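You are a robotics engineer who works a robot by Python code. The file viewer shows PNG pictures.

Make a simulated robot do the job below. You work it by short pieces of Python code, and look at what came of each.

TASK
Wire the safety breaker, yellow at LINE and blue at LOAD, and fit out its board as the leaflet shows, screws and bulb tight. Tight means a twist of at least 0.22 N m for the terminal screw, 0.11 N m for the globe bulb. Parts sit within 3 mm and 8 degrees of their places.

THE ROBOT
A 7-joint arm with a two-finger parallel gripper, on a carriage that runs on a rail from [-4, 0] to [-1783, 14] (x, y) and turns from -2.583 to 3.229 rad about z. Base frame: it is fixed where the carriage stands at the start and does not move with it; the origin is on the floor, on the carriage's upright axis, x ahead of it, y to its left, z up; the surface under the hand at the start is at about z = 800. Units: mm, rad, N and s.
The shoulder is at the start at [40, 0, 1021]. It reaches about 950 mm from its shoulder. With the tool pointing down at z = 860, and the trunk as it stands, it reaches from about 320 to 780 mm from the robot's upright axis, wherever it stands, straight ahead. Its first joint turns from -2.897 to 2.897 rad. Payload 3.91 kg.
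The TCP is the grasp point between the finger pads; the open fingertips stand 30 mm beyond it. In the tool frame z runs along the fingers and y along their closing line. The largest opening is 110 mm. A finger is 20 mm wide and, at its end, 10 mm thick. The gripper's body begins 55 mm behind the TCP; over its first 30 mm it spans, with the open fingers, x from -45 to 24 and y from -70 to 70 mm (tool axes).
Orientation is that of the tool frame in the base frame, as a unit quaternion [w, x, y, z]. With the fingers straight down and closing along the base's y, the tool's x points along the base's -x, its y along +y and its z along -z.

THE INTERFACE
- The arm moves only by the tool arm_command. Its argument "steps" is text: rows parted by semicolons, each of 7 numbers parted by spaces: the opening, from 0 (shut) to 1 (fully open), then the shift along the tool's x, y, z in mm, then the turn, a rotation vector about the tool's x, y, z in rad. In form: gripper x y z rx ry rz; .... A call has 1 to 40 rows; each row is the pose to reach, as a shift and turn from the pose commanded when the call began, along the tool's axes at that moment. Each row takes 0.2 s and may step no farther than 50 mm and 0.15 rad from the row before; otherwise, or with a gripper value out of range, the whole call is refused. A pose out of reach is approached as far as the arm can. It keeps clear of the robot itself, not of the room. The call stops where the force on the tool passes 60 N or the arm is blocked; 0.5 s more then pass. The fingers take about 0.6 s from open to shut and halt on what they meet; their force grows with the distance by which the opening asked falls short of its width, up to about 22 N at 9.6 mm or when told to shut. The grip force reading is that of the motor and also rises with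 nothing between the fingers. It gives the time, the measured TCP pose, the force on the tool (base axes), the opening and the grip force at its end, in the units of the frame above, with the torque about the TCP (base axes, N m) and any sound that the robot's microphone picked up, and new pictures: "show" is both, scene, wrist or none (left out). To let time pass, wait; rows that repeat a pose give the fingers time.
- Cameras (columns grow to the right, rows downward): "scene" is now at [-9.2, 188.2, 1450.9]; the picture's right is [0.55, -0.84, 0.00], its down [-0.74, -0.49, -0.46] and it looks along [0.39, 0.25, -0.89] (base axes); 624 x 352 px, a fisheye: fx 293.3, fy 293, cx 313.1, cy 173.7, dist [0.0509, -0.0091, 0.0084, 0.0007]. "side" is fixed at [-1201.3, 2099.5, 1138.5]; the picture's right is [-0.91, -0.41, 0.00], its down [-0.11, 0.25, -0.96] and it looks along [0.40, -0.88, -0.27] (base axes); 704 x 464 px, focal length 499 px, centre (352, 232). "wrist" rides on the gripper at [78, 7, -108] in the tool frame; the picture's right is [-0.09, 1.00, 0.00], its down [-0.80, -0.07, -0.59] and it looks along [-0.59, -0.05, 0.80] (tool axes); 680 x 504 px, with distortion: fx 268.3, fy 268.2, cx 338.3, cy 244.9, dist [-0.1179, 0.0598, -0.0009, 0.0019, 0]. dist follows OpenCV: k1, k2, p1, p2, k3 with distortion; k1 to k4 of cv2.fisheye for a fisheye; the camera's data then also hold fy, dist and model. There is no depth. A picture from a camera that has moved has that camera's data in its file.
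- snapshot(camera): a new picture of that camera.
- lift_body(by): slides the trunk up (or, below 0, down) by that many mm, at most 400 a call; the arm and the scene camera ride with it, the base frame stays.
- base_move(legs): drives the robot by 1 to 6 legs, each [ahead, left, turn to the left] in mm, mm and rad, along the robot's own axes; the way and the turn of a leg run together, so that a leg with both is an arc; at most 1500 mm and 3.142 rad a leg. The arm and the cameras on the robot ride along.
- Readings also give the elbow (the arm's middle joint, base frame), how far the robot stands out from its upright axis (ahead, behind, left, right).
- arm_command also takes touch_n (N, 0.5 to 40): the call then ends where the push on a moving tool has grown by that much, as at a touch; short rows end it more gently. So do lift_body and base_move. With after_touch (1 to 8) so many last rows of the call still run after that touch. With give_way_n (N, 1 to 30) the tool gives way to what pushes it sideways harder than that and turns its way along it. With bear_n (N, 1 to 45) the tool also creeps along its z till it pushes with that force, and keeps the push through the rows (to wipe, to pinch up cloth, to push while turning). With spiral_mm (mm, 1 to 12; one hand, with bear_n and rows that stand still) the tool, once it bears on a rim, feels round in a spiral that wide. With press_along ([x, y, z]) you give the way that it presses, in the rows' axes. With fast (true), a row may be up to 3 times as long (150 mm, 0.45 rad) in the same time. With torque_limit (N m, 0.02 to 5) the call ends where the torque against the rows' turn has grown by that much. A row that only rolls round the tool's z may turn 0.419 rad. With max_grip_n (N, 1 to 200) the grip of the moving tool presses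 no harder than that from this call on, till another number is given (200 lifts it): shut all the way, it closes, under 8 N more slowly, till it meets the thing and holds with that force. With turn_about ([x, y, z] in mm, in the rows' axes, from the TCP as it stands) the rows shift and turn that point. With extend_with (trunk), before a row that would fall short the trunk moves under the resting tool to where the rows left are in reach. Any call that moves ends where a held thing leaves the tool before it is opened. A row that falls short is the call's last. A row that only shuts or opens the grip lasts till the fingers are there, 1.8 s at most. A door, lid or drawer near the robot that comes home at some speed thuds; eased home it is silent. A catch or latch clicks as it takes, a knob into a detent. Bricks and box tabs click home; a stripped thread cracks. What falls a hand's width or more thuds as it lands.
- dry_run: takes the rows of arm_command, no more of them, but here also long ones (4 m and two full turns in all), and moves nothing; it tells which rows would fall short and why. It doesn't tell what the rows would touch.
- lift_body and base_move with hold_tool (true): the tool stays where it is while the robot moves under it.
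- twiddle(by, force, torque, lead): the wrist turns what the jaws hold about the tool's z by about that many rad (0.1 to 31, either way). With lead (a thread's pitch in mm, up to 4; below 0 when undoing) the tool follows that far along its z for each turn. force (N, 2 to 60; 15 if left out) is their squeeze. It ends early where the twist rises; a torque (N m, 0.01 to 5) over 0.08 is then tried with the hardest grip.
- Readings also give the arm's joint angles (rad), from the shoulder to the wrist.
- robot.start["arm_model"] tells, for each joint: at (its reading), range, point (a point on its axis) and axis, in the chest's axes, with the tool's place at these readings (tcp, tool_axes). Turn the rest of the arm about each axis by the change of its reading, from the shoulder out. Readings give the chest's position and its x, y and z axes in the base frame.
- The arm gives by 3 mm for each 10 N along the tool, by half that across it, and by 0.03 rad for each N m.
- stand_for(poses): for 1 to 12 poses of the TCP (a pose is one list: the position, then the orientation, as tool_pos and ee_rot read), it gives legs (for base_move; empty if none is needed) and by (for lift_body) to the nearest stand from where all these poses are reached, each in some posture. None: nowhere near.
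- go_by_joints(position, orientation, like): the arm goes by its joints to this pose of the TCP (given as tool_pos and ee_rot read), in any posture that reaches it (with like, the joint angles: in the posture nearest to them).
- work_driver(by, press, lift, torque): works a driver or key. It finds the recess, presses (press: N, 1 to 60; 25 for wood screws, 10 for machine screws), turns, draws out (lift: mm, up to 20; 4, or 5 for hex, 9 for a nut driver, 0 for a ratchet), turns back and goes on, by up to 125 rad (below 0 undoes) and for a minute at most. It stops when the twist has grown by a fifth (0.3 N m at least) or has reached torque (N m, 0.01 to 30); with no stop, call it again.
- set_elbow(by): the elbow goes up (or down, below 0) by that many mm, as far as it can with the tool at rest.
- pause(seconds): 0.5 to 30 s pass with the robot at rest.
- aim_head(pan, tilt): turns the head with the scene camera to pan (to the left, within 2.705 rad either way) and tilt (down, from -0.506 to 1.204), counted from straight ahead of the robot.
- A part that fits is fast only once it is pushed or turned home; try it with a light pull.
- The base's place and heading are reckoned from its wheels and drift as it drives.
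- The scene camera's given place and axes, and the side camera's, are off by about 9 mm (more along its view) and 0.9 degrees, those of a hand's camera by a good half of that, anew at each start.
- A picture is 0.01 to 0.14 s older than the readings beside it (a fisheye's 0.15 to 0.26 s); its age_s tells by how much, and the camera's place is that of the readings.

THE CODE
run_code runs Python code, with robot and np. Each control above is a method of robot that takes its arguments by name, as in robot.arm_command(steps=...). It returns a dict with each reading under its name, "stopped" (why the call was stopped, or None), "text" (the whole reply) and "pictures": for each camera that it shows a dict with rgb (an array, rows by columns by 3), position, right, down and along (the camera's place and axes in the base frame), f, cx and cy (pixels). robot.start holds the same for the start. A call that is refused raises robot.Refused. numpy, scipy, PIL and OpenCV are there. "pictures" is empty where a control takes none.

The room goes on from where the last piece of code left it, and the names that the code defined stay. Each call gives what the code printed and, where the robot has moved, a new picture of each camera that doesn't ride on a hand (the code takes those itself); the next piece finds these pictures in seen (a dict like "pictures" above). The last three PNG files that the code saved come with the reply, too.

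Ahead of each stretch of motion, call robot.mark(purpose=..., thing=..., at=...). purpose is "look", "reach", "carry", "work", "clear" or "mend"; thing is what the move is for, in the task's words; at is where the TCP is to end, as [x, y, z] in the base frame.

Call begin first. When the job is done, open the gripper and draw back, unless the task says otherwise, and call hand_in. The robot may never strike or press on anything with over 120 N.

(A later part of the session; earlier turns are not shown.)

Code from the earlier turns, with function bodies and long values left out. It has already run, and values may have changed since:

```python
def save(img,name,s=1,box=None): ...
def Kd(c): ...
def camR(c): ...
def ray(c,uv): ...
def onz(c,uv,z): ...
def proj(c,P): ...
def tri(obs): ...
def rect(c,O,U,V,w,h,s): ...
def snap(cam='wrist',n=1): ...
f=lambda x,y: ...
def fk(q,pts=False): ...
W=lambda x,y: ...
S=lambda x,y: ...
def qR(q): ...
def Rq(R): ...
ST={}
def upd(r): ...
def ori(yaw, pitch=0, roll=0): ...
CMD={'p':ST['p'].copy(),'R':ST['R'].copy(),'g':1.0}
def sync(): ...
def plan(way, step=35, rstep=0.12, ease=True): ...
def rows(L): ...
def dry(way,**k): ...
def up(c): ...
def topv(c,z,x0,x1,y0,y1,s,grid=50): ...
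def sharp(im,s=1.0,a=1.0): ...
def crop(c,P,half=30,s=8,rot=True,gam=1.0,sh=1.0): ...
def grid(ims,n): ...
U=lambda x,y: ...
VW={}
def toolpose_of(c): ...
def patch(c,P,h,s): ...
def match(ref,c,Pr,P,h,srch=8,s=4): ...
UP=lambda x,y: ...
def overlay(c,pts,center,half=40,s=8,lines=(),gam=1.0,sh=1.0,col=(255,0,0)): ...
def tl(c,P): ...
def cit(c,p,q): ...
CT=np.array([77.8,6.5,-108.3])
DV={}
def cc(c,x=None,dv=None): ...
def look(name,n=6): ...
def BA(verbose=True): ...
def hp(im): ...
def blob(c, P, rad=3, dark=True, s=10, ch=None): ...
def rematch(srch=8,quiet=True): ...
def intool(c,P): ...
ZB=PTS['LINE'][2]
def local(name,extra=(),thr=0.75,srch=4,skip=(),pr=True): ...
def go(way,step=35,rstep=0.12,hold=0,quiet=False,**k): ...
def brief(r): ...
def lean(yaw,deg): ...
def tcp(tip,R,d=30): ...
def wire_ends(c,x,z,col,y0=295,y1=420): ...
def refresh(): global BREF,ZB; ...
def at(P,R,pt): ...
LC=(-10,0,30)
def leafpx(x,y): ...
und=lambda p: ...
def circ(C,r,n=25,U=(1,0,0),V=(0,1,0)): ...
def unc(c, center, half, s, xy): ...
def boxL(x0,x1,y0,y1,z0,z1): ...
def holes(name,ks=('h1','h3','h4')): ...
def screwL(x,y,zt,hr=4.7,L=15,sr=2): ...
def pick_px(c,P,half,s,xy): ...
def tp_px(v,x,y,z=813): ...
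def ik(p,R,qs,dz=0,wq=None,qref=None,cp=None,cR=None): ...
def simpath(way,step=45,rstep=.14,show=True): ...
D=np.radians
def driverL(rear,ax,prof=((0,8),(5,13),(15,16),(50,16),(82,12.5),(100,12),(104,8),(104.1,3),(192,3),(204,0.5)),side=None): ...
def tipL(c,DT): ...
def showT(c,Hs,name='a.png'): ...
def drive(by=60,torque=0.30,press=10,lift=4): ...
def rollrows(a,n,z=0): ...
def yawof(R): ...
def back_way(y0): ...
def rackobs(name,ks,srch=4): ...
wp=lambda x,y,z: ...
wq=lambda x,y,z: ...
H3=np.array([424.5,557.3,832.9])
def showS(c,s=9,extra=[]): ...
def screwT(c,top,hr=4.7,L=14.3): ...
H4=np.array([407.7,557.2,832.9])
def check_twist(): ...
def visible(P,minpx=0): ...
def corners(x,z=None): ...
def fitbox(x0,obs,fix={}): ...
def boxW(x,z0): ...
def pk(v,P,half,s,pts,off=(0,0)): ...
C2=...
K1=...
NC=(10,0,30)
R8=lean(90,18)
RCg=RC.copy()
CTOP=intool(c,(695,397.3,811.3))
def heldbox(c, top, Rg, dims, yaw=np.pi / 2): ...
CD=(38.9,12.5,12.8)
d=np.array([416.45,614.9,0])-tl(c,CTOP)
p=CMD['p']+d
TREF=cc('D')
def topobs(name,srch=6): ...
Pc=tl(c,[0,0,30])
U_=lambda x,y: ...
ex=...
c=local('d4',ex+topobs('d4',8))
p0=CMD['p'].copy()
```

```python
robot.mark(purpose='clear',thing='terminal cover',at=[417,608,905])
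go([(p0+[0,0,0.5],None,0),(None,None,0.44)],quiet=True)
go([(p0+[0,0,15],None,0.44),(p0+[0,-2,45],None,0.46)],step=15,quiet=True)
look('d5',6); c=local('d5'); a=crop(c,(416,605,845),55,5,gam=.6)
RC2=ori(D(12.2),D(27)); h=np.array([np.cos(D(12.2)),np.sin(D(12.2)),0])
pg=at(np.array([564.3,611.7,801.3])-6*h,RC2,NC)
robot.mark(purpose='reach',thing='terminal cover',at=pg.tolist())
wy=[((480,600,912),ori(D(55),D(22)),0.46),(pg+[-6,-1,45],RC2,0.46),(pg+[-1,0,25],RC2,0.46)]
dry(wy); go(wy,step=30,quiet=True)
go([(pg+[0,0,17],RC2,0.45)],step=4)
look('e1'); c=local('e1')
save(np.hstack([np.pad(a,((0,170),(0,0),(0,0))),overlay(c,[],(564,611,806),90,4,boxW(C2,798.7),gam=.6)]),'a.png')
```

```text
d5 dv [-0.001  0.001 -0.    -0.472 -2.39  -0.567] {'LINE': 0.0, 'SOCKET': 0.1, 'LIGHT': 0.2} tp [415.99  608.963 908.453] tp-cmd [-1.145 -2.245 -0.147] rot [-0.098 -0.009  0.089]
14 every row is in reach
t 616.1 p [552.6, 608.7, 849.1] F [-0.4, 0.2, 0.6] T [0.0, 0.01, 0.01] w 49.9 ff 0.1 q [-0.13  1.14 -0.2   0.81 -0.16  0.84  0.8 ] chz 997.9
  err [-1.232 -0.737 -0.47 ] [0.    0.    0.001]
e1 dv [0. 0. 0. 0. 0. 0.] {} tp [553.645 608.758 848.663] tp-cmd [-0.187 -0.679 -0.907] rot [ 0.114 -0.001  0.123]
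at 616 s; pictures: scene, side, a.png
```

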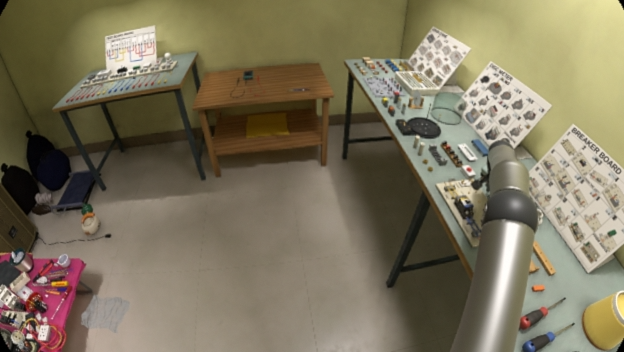

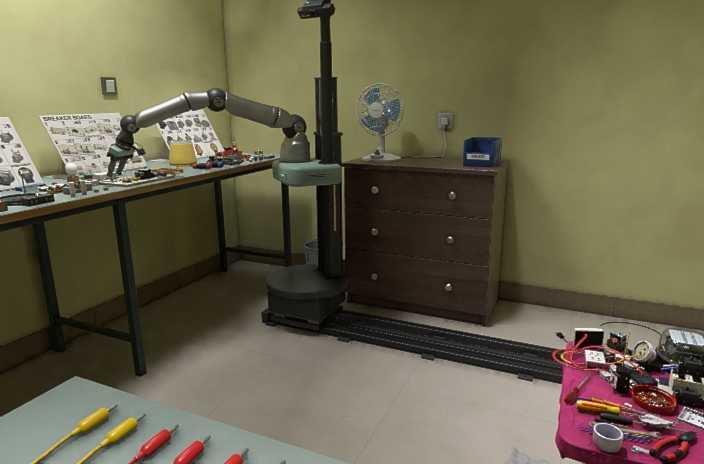

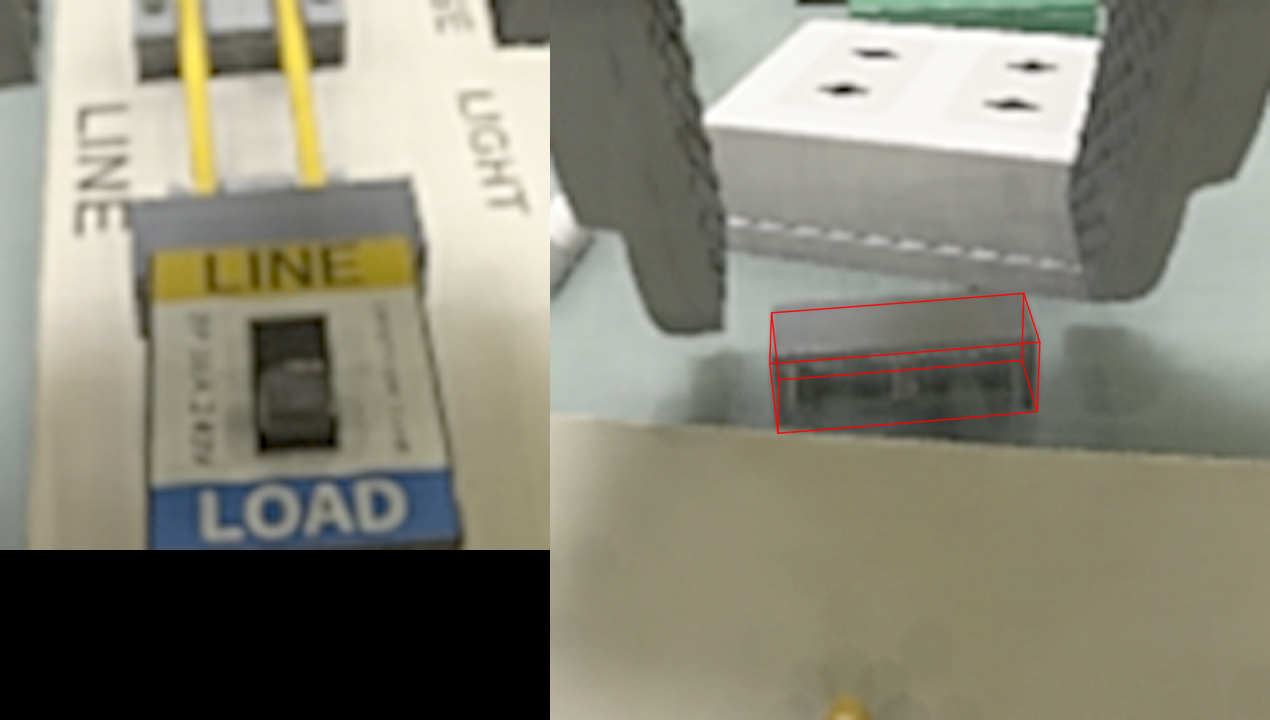

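```python
r=go([(pg+[1.2,0.5,0.6],RC2,0.44)],step=5,touch_n=4)
go([(None,None,0),(None,None,0)])
look('e2'); c=cc('e2'); print(c['tp'],tl(c,NC))
R9=lean(90,27); RCg=RC2.copy()
CTOP=intool(c,(565.2,611.9,811.5)); print(CTOP); CTOP[1]=0
CD=(38.9,12.5,12.8); a=overlay(c,[],tl(c,[0,0,30]),55,6,heldbox(c,CTOP,RCg,CD,D(102.2)),gam=.6)
robot.mark(purpose='carry',thing='terminal cover',at=at((416.2,557.4,841),R9,CTOP).tolist())
go([(CMD['p']+[-3,0,28],None,0)],step=14,quiet=True)
go([(at((530,580,862),RC2,CTOP),ori(D(25),D(27)),0),(at((440,545,868),R9,CTOP),R9,0),(at((416.2,553,866),R9,CTOP),R9,0)],step=25,quiet=True)
go([(at((416.2,557,857),R9,CTOP),R9,0)],step=4)
look('e3',8); c=local('e3'); print(tl(c,CTOP))
save(np.hstack([a,overlay(c,[H3+[0,0,5],H4+[0,0,5]],tl(c,[0,0,30]),55,6,heldbox(c,CTOP,RCg,CD,D(102.2))+boxL(400.8,431.6,551.4,564,ZB,832.6),gam=.6),crop(c,tl(c,[0,0,30]),55,6,gam=.6)]),'a.png',.9)
```

```text
t 617.2 p [554.1, 608.1, 831.9] F [-0.8, 0.0, 0.1] T [0.03, 0.01, 0.04] w 49.4 ff 0.0 q [-0.13  1.16 -0.21  0.82 -0.16  0.82  0.81] chz 997.9
  err [-0.932 -1.837 -1.27 ] [0.    0.    0.001]
t 618.0 p [554.0, 608.1, 832.1] F [0.2, 0.3, -0.5] T [-0.01, 0.0, -0.01] w 38.2 ff 22.0 q [-0.13  1.16 -0.21  0.82 -0.16  0.82  0.81] chz 997.9
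  > mean force: [-0.28, 0.01, 0.34]
  err [-1.032 -1.837 -1.07 ] [0.    0.    0.001]
[555.529 609.786 831.24 ] [560.137 610.766 799.97 ]
[ 0.142  0.005 22.082]
t 623.1 p [416.2, 546.4, 875.6] F [-0.1, 0.5, -0.1] T [0.0, -0.01, -0.03] w 38.2 ff 22.1 q [ 0.43  0.79  0.61  1.57 -0.21  0.52 -0.61] chz 997.9
  err [ 0.035 -0.702 -1.14 ] [-0.003 -0.004 -0.003]
e3 dv [-0.     0.    -0.    -0.445 -2.378 -3.047] {'LOAD': 0.0, 'LAMP': 0.1} tp [416.182 543.89  875.046] tp-cmd [ 0.017 -3.212 -1.695] rot [ 0.015 -0.167 -0.171]
[416.304 553.793 855.308]
at 623 s; pictures: scene, side, a.png
```

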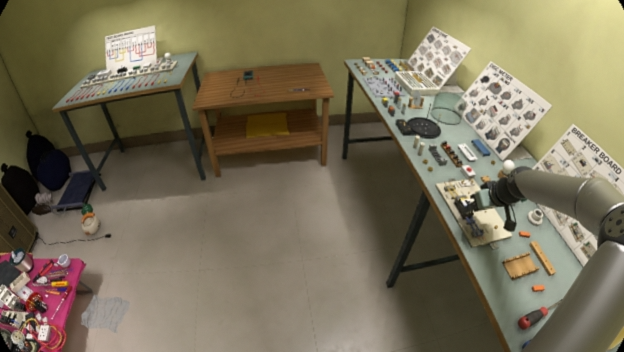

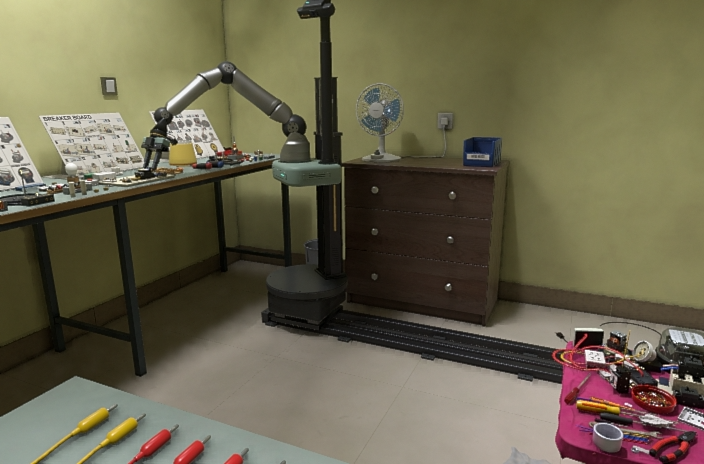

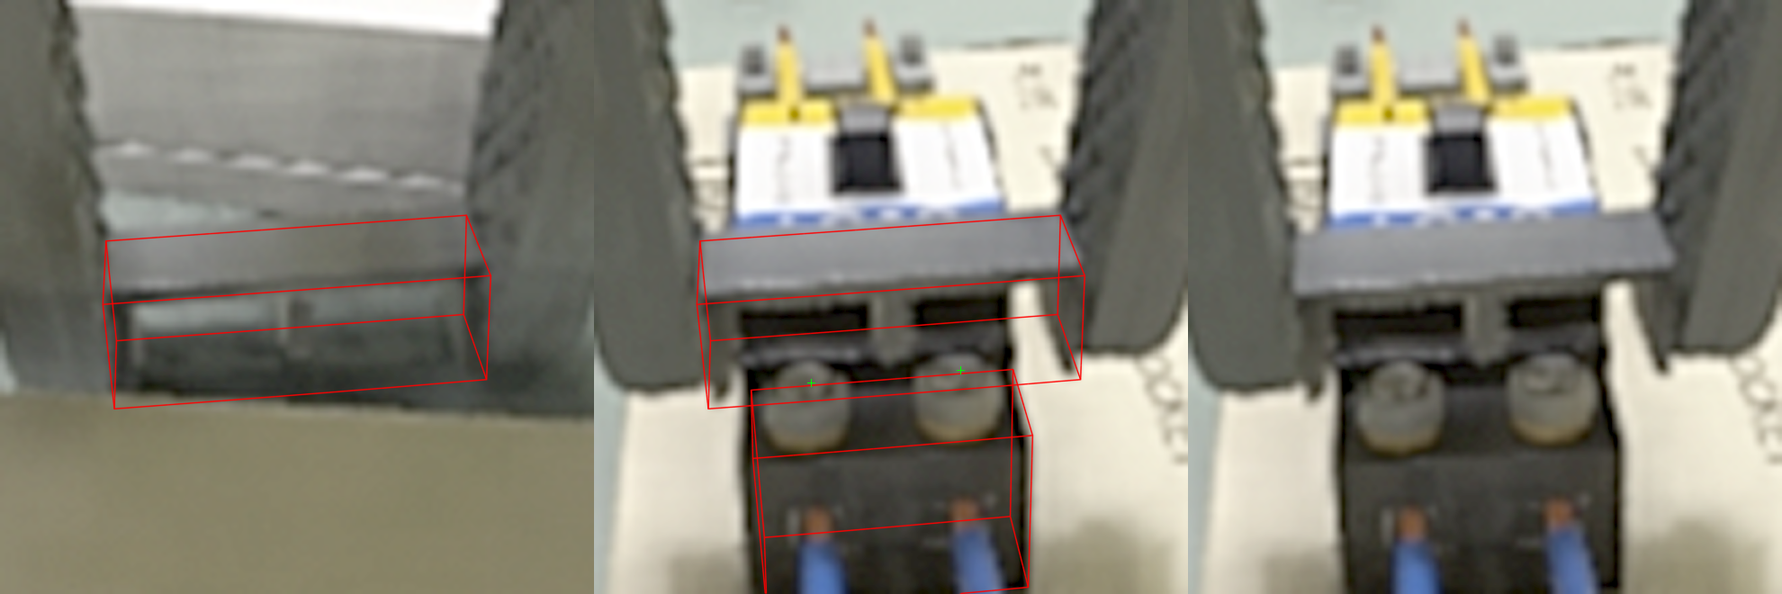

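```python
robot.mark(purpose='work',thing='terminal cover',at=at((416.2,557.4,841),R9,CTOP).tolist())
p=CMD['p']+[-0.1,2.6,0]
r=go([(p+[0,0,-2],None,0),(p+[0,0,-22],None,0)],step=2,touch_n=7)
look('e4',8); c=local('e4'); print(tl(c,CTOP))
save(np.hstack([overlay(c,[],tl(c,[0,0,30]),55,6,heldbox(c,CTOP,RCg,CD,D(102.2))+boxL(400.8,431.6,551.4,564,ZB,832.6),gam=.6),crop(c,tl(c,[0,0,30]),55,6,gam=.6)]),'a.png',.9)
```

```text
t 625.4 p [415.3, 548.7, 867.6] F [-0.6, -0.1, 1.2] T [0.02, 0.0, 0.0] w 38.2 ff 22.3 q [ 0.42  0.81  0.6   1.57 -0.21  0.51 -0.61] chz 997.9
  > heard: snap
  > stopped in row 9: the force on the tool changed by as much as was asked; the commanded pose now lies on the row's line, as far along as the tool got
  err [-0.765 -1.002  0.   ] [-0.003 -0.004 -0.003]
e4 dv [-0.     0.    -0.     0.215 -1.16  -0.906] {'LOAD': 0.1, 'LAMP': 0.1} tp [415.722 546.24  866.046] tp-cmd [-0.343 -3.462 -1.554] rot [ 0.049 -0.162 -0.171]
[415.842 556.155 846.315]
at 625 s; pictures: scene, side, a.png
```

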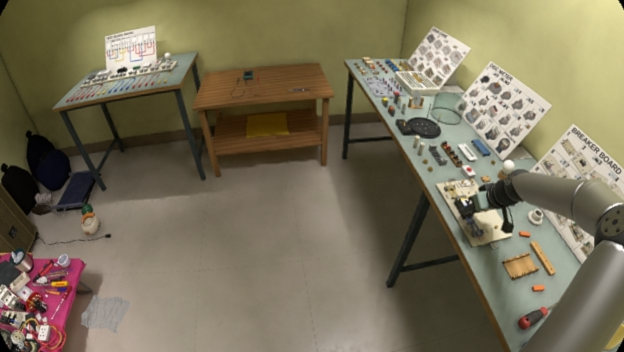

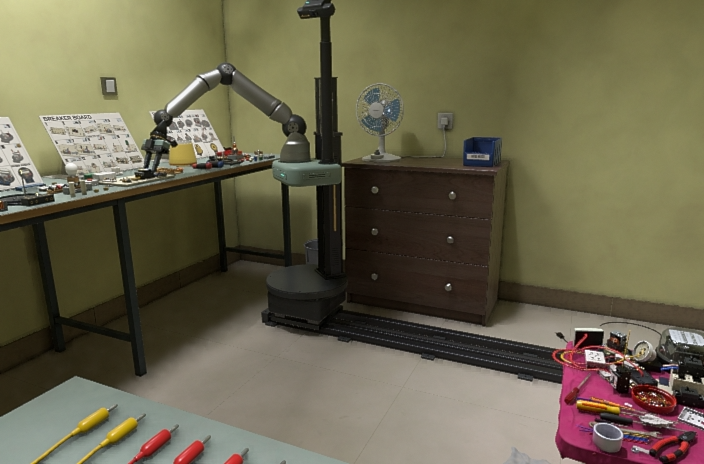

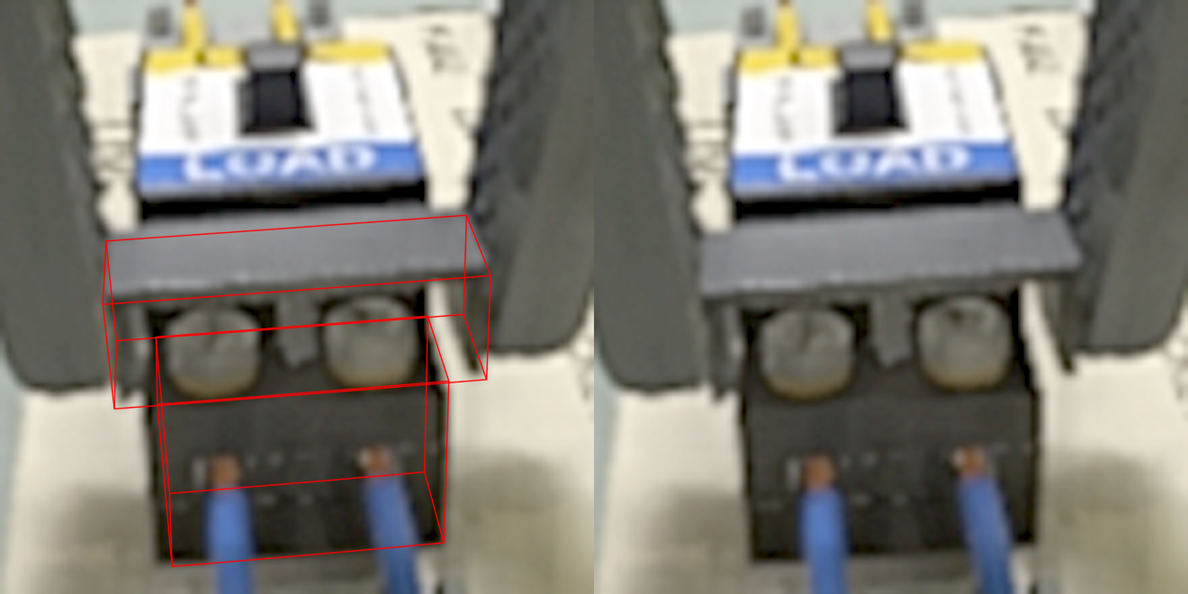

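```python
p=CMD['p']+[0.2,-1.2,0.3]
r=go([(p,None,0),(p+[0,0,-11],None,0)],step=1.5,touch_n=7)
look('e5',8); c=local('e5'); print(tl(c,CTOP))
save(np.hstack([overlay(c,[],tl(c,[0,0,30]),55,6,heldbox(c,CTOP,RCg,CD,D(102.2))+boxL(400.8,431.6,551.4,564,ZB,832.6),gam=.6),crop(c,tl(c,[0,0,30]),55,6,gam=.6)]),'a.png',.9)
```

```text
t 627.6 p [415.5, 546.9, 861.7] F [-0.9, 1.0, -0.6] T [0.05, 0.0, 0.04] w 38.2 ff 22.1 q [ 0.43  0.82  0.6   1.57 -0.21  0.5  -0.61] chz 997.8
  > heard: snap
  > stopped in row 9: the force on the tool changed by as much as was asked; the commanded pose now lies on the row's line, as far along as the tool got
  err [-0.765 -1.602  0.   ] [-0.002  0.    -0.004]
e5 dv [ 0.     0.    -0.001  0.287 -1.96  -1.438] {'LOAD': 0.1, 'LAMP': 0.2} tp [415.173 545.159 861.237] tp-cmd [-1.092 -3.343 -0.463] rot [ 0.071 -0.047 -0.184]
[415.256 555.082 841.509]
at 628 s; pictures: scene, side, a.png
```

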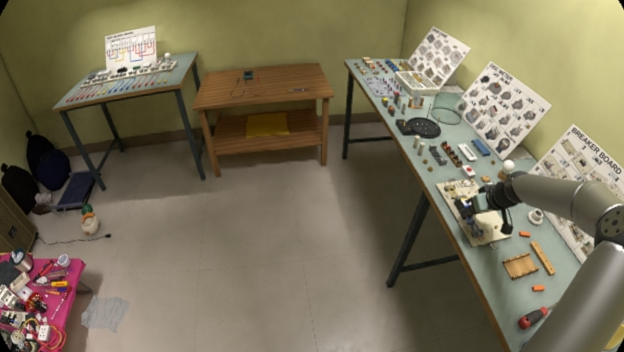

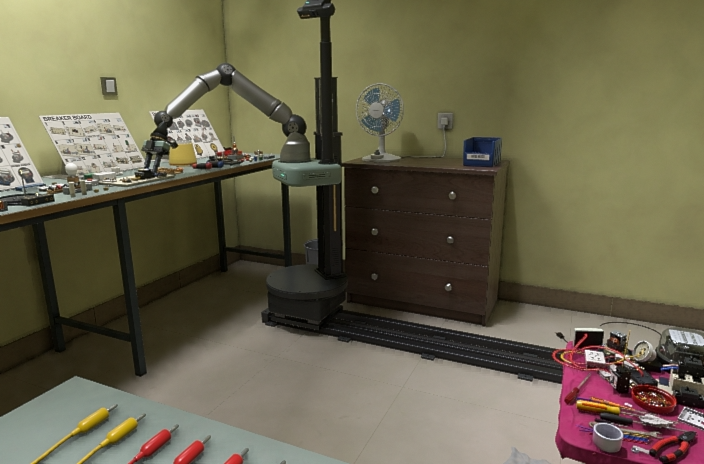

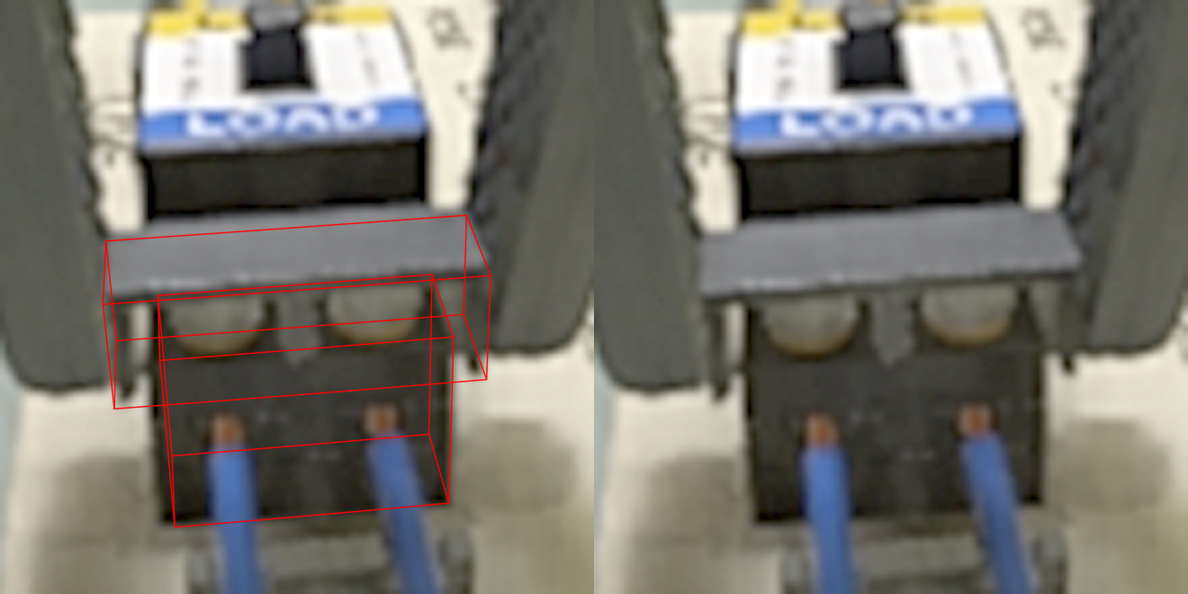

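```python
p=CMD['p'].copy()
r=go([(p+[0.4,4.5,-0.8],None,0)],step=0.7,touch_n=5)
look('e6',8); c=local('e6'); print(tl(c,CTOP))
save(np.hstack([overlay(c,[],tl(c,[0,0,30]),55,6,heldbox(c,CTOP,RCg,CD,D(102.2))+boxL(400.8,431.6,551.4,564,ZB,832.6),gam=.6),crop(c,tl(c,[0,0,30]),55,6,gam=.5)]),'a.png',.9)
```

```text
t 628.9 p [415.5, 546.9, 861.7] F [-0.8, 0.0, -0.1] T [0.06, 0.04, 0.01] w 38.2 ff 22.1 q [ 0.43  0.82  0.6   1.57 -0.21  0.5  -0.61] chz 997.9
  > stopped in row 4: the force on the tool changed by as much as was asked; the commanded pose now lies on the row's line, as far along as the tool got
  err [-0.623  0.005 -0.286] [-0.    -0.001 -0.004]
e6 dv [ 0.     0.    -0.001  0.256 -1.93  -1.466] {'LOAD': 0.1, 'LAMP': 0.2} tp [415.153 545.163 861.258] tp-cmd [-0.969 -1.733 -0.727] rot [ 0.047 -0.056 -0.184]
[415.239 555.077 841.526]
at 629 s; pictures: scene, side, a.png
```

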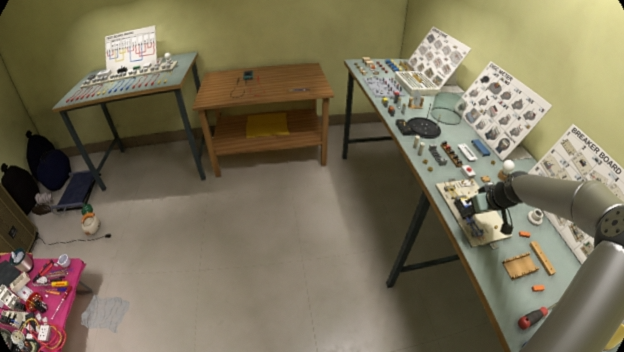

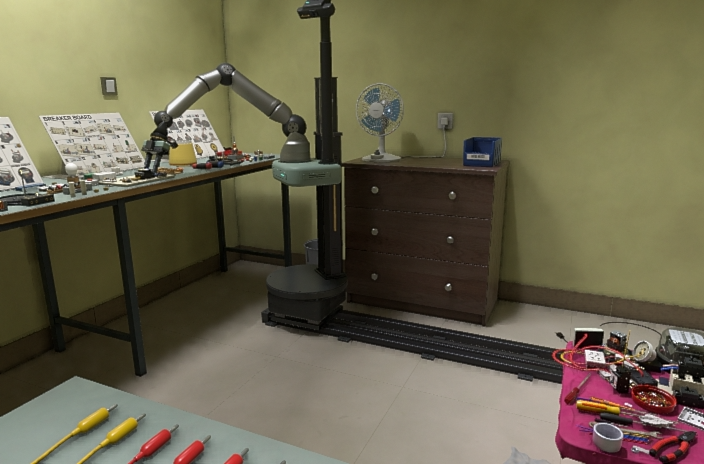

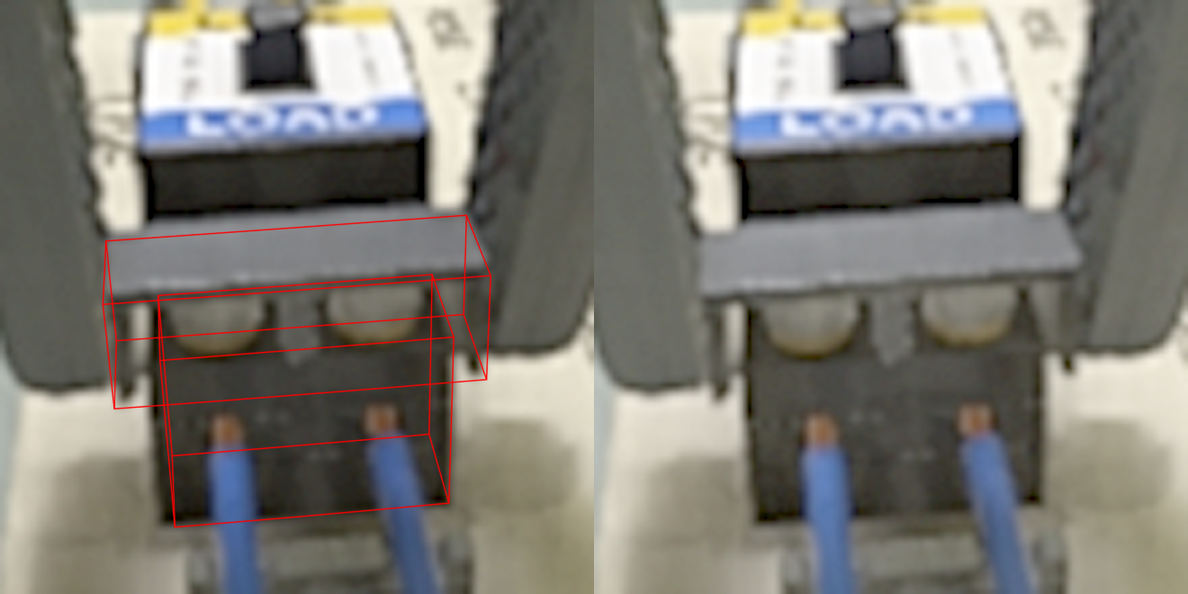

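```python
p0=CMD['p']+[-0.3,-0.5,0]
r=go([(p0+[0,0,-6],None,0)],step=3,hold=1)
r=go([(p0+[0,0,3],None,0)],step=3,hold=2)
```

```text
t 629.7 p [415.5, 546.7, 861.6] F [-3.8, -1.6, 14.2] T [0.09, 0.11, 0.06] w 38.2 ff 21.7 q [ 0.43  0.82  0.6   1.57 -0.21  0.5  -0.61] chz 998.8
  err [-0.323  0.305  5.614] [ 0.008 -0.001 -0.003]
t 630.9 p [415.4, 548.6, 864.2] F [-0.8, 0.7, -0.7] T [-0.02, 0.01, 0.01] w 38.2 ff 21.8 q [ 0.43  0.81  0.6   1.57 -0.21  0.51 -0.61] chz 998.8
  > mean force: [-1.31, -0.14, -0.58]
  > heard: pop
  err [-0.423  2.205 -0.786] [-0.003 -0.001 -0.004]
at 631 s; pictures: scene, side
```

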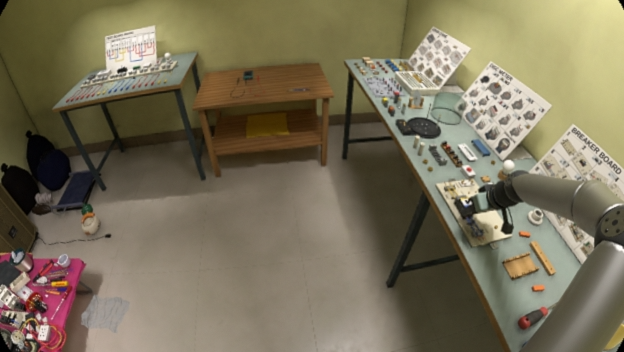

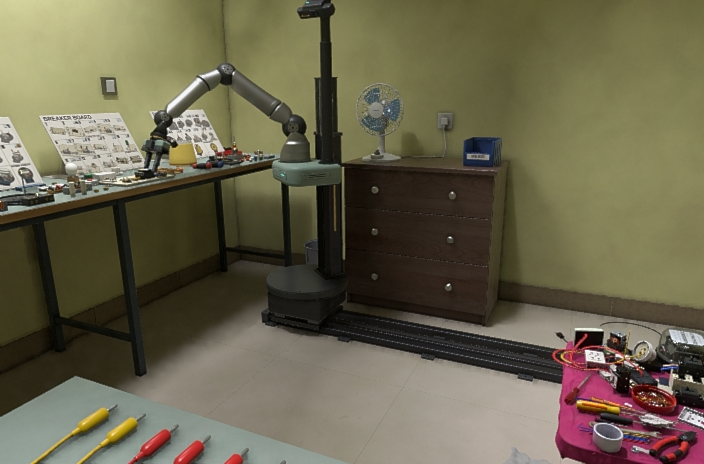

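```python
robot.mark(purpose='mend',thing='terminal cover',at=p0.tolist())
r=go([(p0+[0,0,-6],None,0)],step=1.5,hold=1)
look('e7',8); c=local('e7'); print(tl(c,CTOP))
save(np.hstack([crop(cc('e6'),tl(cc('e6'),[0,0,30]),50,6,gam=.5),crop(c,tl(c,[0,0,30]),50,6,gam=.5)]),'a.png',.9)
```

```text
t 632.4 p [416.5, 547.2, 861.8] F [-3.0, -1.4, 11.6] T [0.08, 0.09, 0.03] w 38.2 ff 22.1 q [ 0.43  0.82  0.6   1.57 -0.21  0.5  -0.62] chz 997.9
  err [0.677 0.805 5.814] [ 0.007 -0.    -0.002]
e7 dv [-0.     0.001 -0.001 -1.393 -1.764 -0.054] {'LOAD': 0.1, 'LAMP': 0.1} tp [415.834 545.113 860.602] tp-cmd [ 0.011 -1.282  4.616] rot [ 0.391  0.022 -0.128]
[415.883 555.146 840.929]
at 632 s; pictures: scene, side, a.png
```

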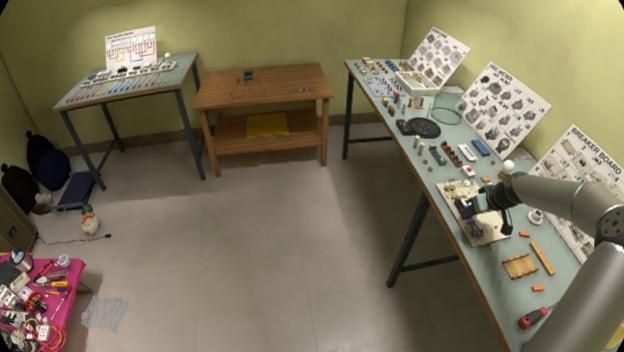

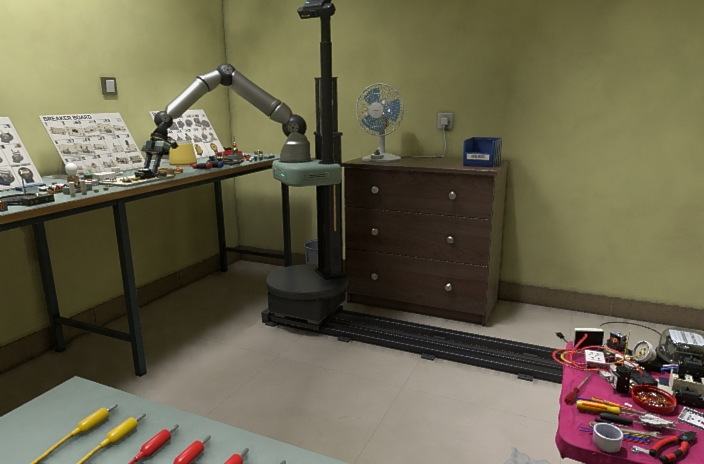

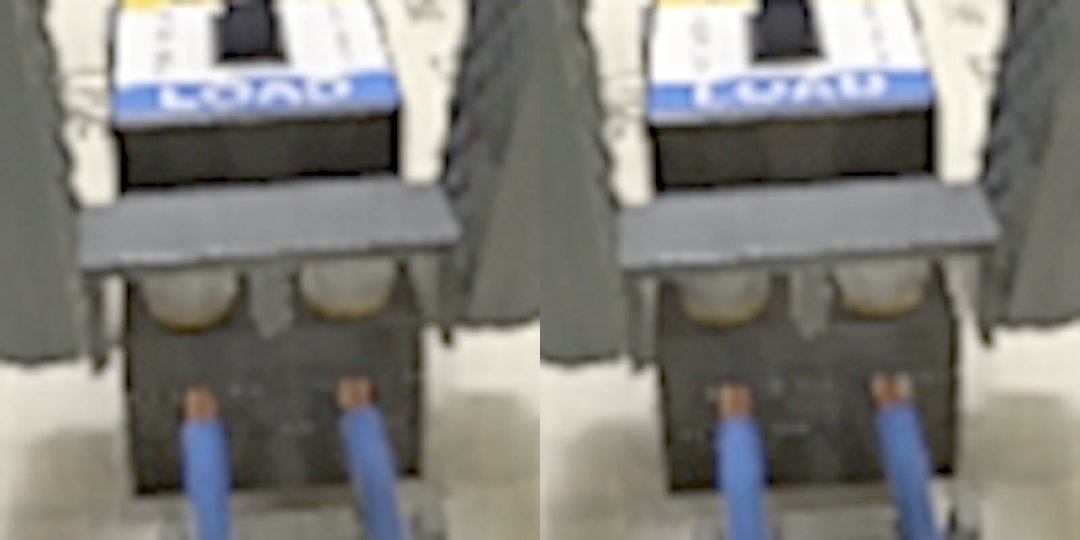

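```python
robot.mark(purpose='clear',thing='terminal cover',at=[416,540,900])
go([(p0+[0,0,-0.5],None,0),(None,None,0.44)],quiet=True)
go([(p0+[0,-3,15],None,0.44),(p0+[4,-10,45],None,0.46)],step=15,quiet=True)
look('e8',6); c=local('e8'); a=crop(c,(416,570,845),55,5,gam=.6)
def clamp_pose(K,zc=800.2):
    R=ori(K[2]-np.pi/2,D(-20)); h=np.array([np.cos(K[2]-np.pi/2),np.sin(K[2]-np.pi/2),0])
    return R,at(np.array([K[0],K[1],zc])+8*h,R,LC)
RK,pg=clamp_pose(K1); print(pg)
robot.mark(purpose='reach',thing='wire clamp',at=pg.tolist())
wy=[((510,490,925),ori(D(-10),D(5)),0.46),(pg+[-10,0,55],RK,0.46),(pg+[0,0,25],RK,0.46)]
dry(wy); go(wy,step=30,rstep=.14,quiet=True)
go([(pg+[0,0,15],RK,0.45)],step=4)
look('f1'); c=local('f1',holes('f1',('h1',)))
K1[5]=807.3
save(np.hstack([np.pad(a,((0,50),(0,0),(0,0))),overlay(c,[],(596,451,806),60,5,boxW(K1,798.7),gam=.8)]),'a.png')
```

```text
e8 dv [ 0.001 -0.     0.002  0.425 -2.922 -0.153] {'LOAD': 0.3, 'LAMP': 0.2, 'SOCKET': 0.1, 'LIGHT': 0.6, 'FUSE': 0.3} tp [420.866 534.745 907.349] tp-cmd [ 1.044 -1.651  0.364] rot [-0.197  0.046 -0.105]
[592.63  443.201 831.811]
32 would fall short: row 28, 29, 30, 31, 32 (row 28: joint 7 at its end (1 is at the shoulder); short by 0.0 mm and 0.419 rad; another posture of the arm reaches the last pose; with extend_with the robot looks for a place from which the rows are in reach)
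t 641.9 p [593.4, 442.8, 846.2] F [-0.6, -0.2, 0.4] T [0.02, 0.0, 0.02] w 50.3 ff 0.1 q [ 0.14  0.91 -0.25  1.26  0.56  0.76  2.21] chz 999.5
  err [ 0.77  -0.401 -0.611] [-0.002 -0.     0.003]
f1 dv [ 0.     0.     0.001  0.281 -0.119  0.029] {'LAMP': 0.1, 'h1': 0.1} tp [594.499 441.799 845.765] tp-cmd [ 1.869 -1.402 -1.046] rot [-0.016  0.015  0.102]
at 642 s; pictures: scene, side, a.png
```

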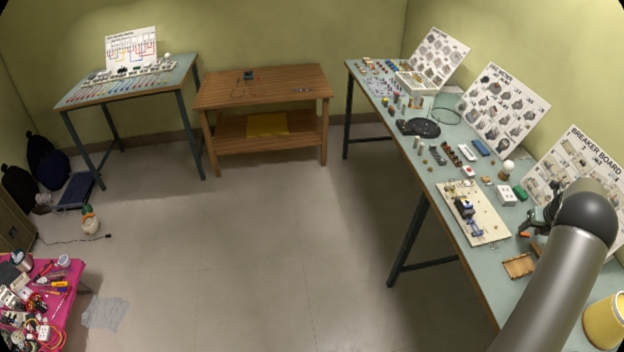

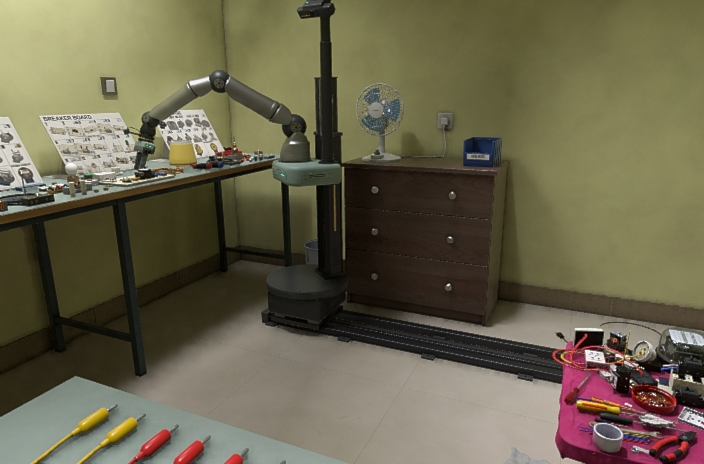

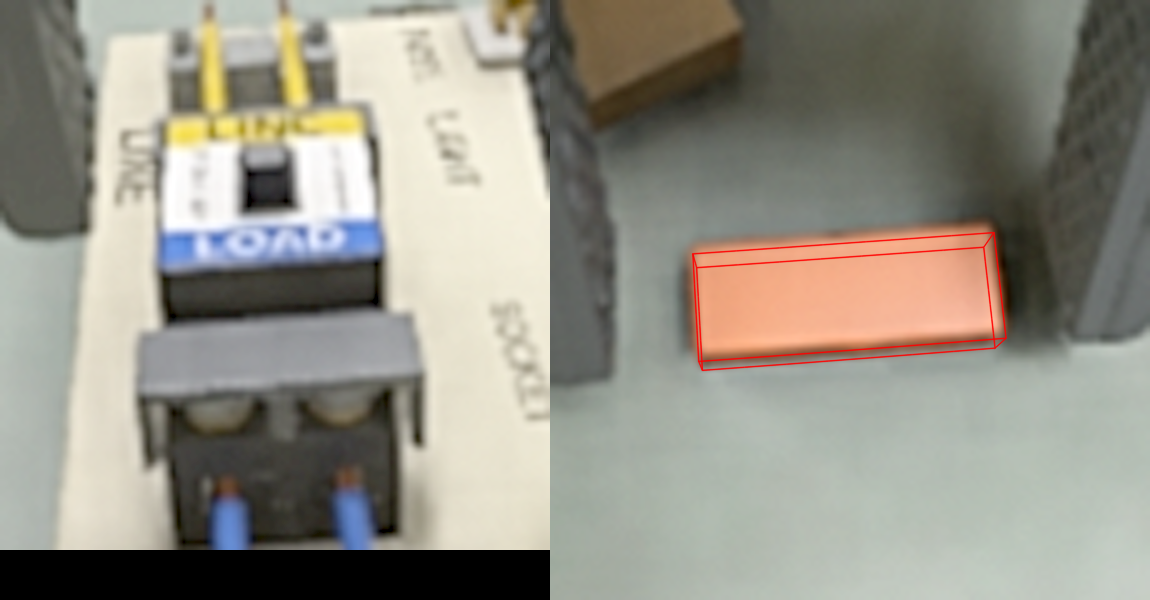

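```python
c=cc('f1'); save(c['rgb'],'a.png',2)
s=snap('scene',4); save(s['rgb'],'b.png',2)
```

```text
at 642 s; pictures: a.png, b.png
```

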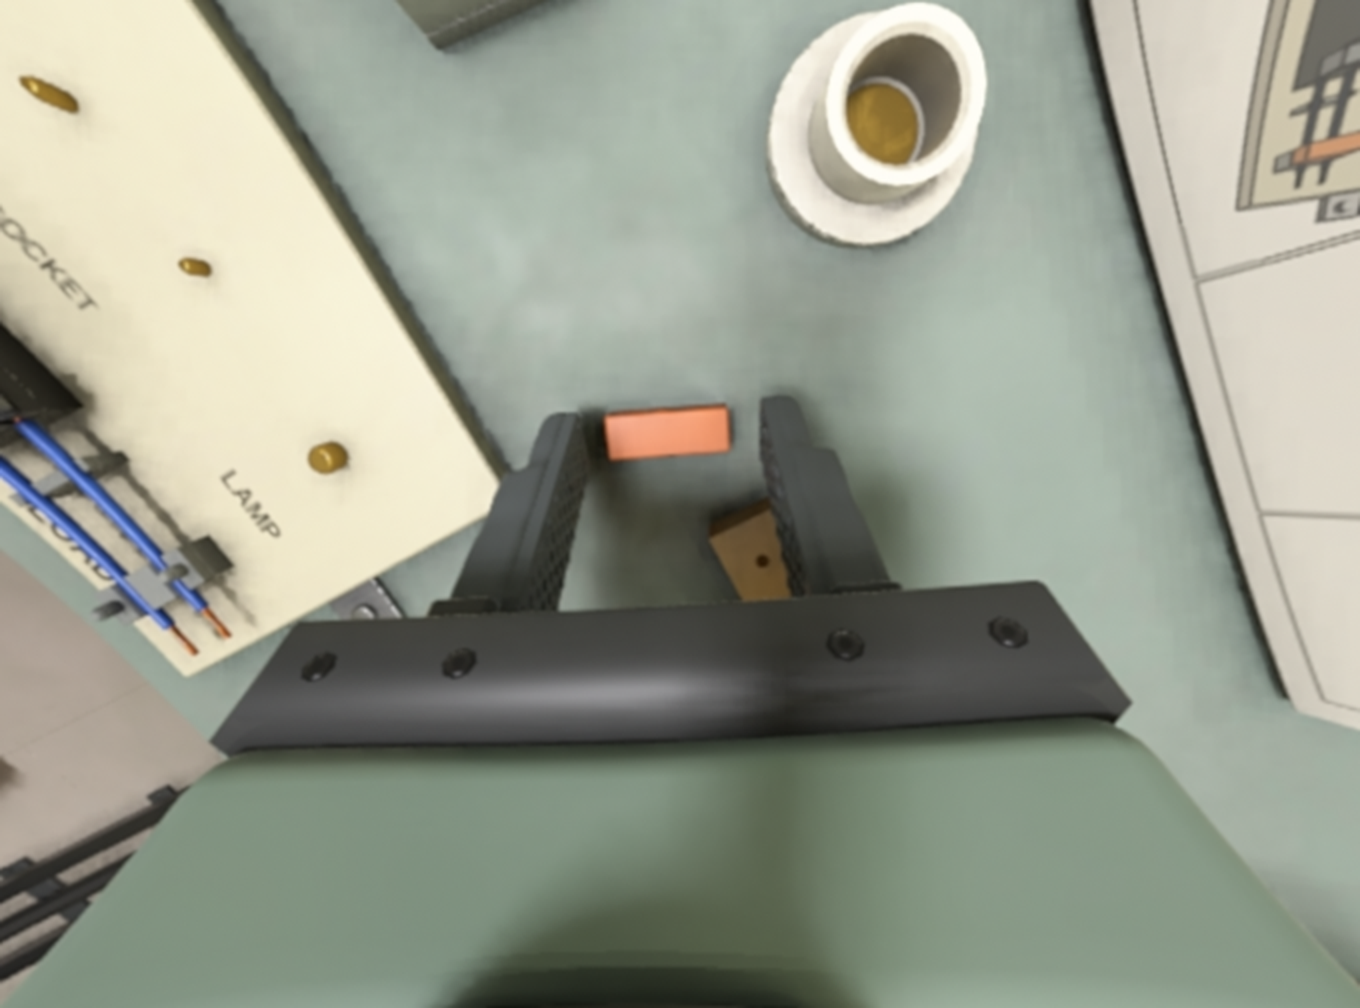

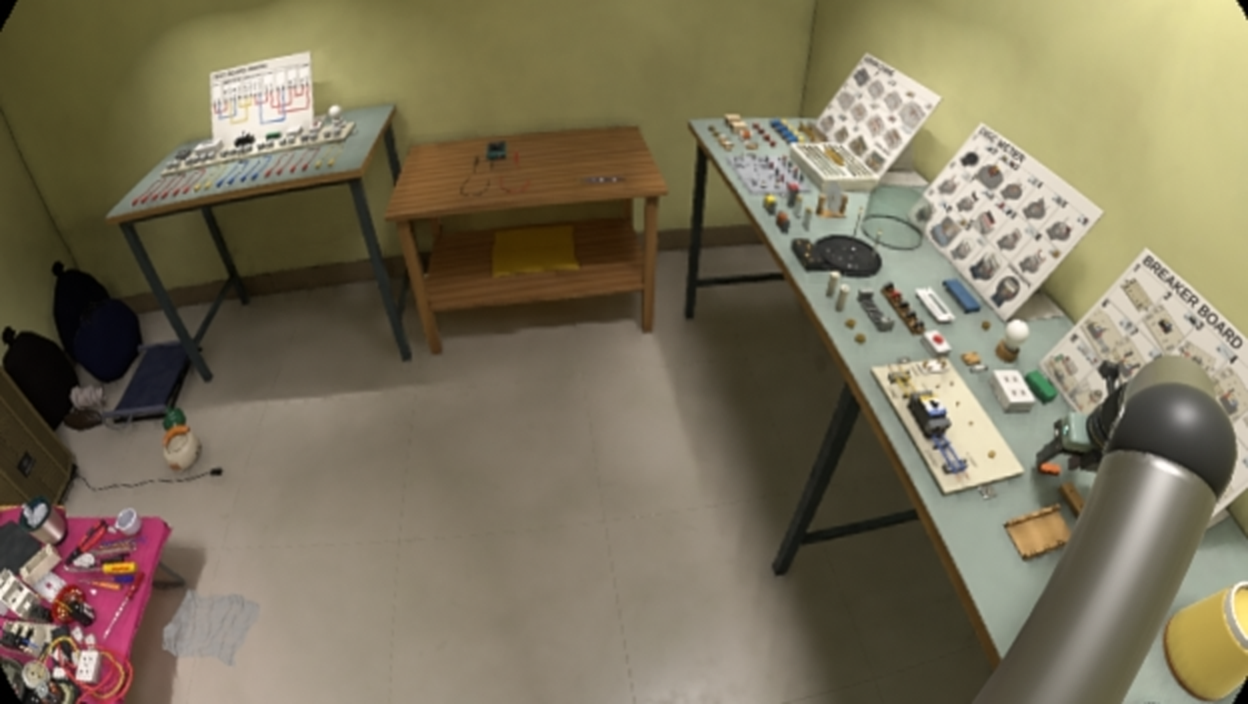

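```python
c=cc('f1')
for uv in [(711/2,518/2),(768/2,500/2),(742/2,600/2)]:
    print([ (onz(c,np.array(uv),z)).round(1) for z in (800,812,820)])
h=np.array([np.cos(K1[2]-np.pi/2),np.sin(K1[2]-np.pi/2),0]); print(h)
im=overlay(c,[],(K1[0],K1[1],805),50,8,boxW(K1,798.7)); save(im,'a.png')
print(intool(c,(K1[0],K1[1],807.3)), c['tp'])
print(visible((600,400,815))[:8])
```

```text
[array([594.4, 416.7, 800. ]), array([596.1, 420.7, 812. ]), array([597.2, 423.3, 820. ])]
[array([614.2, 413.5, 800. ]), array([614.5, 417.7, 812. ]), array([614.7, 420.5, 820. ])]
[array([589.9, 383.9, 800. ]), array([591.9, 390.2, 812. ]), array([593.2, 394.3, 820. ])]
[-0.407 -0.914  0.   ]
[-4.319 -2.256 39.359] [594.499 441.799 845.765]
[('V2', 104, 353, 80), ('V4', 107, 353, 90), ('V3', 109, 352, 87), ('V', 127, 356, 77), ('L2', 132, 286, 97), ('J2', 145, 323, 177), ('L', 145, 289, 92), ('J', 161, 326, 163)]
at 642 s; pictures: a.png
```

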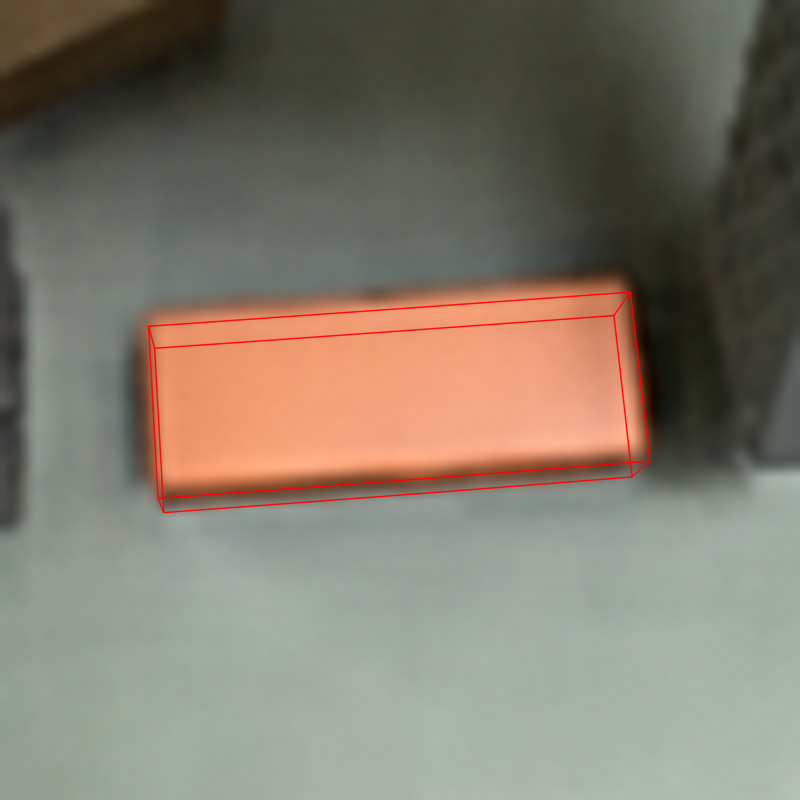

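```python
p=pg-2.0*RK[:,1]+0.5*h+[0,0,0.7]
robot.mark(purpose="reach",thing="first orange wire clamp",at=[float(v) for v in p])
r=go([(p+[0,0,5],RK,None),(p,RK,None)],touch_n=5)
if not r['stopped']:
    r=go([(None,None,0.0)],hold=1,max_grip_n=200)
c=look('f2')
im=overlay(c,[],(K1[0],K1[1],805),70,6,boxW(K1,798.7)); save(im,'a.png')
print(c['tp']-CMD['p'], intool(c,(K1[0],K1[1],807.3)))
```

```text
t 642.8 p [591.4, 444.6, 832.9] F [0.4, -0.1, -0.9] T [0.0, 0.01, -0.01] w 50.3 ff 0.1 q [ 0.14  0.93 -0.24  1.27  0.57  0.73  2.2 ] chz 999.5
  err [0.8   1.043 0.389] [-0.    -0.001 -0.001]
t 643.8 p [591.3, 444.7, 832.8] F [-0.7, -0.1, 0.5] T [-0.03, 0.03, 0.01] w 37.8 ff 21.9 q [ 0.14  0.93 -0.24  1.27  0.57  0.73  2.2 ] chz 999.5
  > mean force: [0.17, -0.22, -0.07]
  err [0.7   1.143 0.289] [-0.    -0.001 -0.001]
[0.772 0.361 1.169] [-0.865  1.469 27.769]
at 644 s; pictures: scene, side, a.png
```

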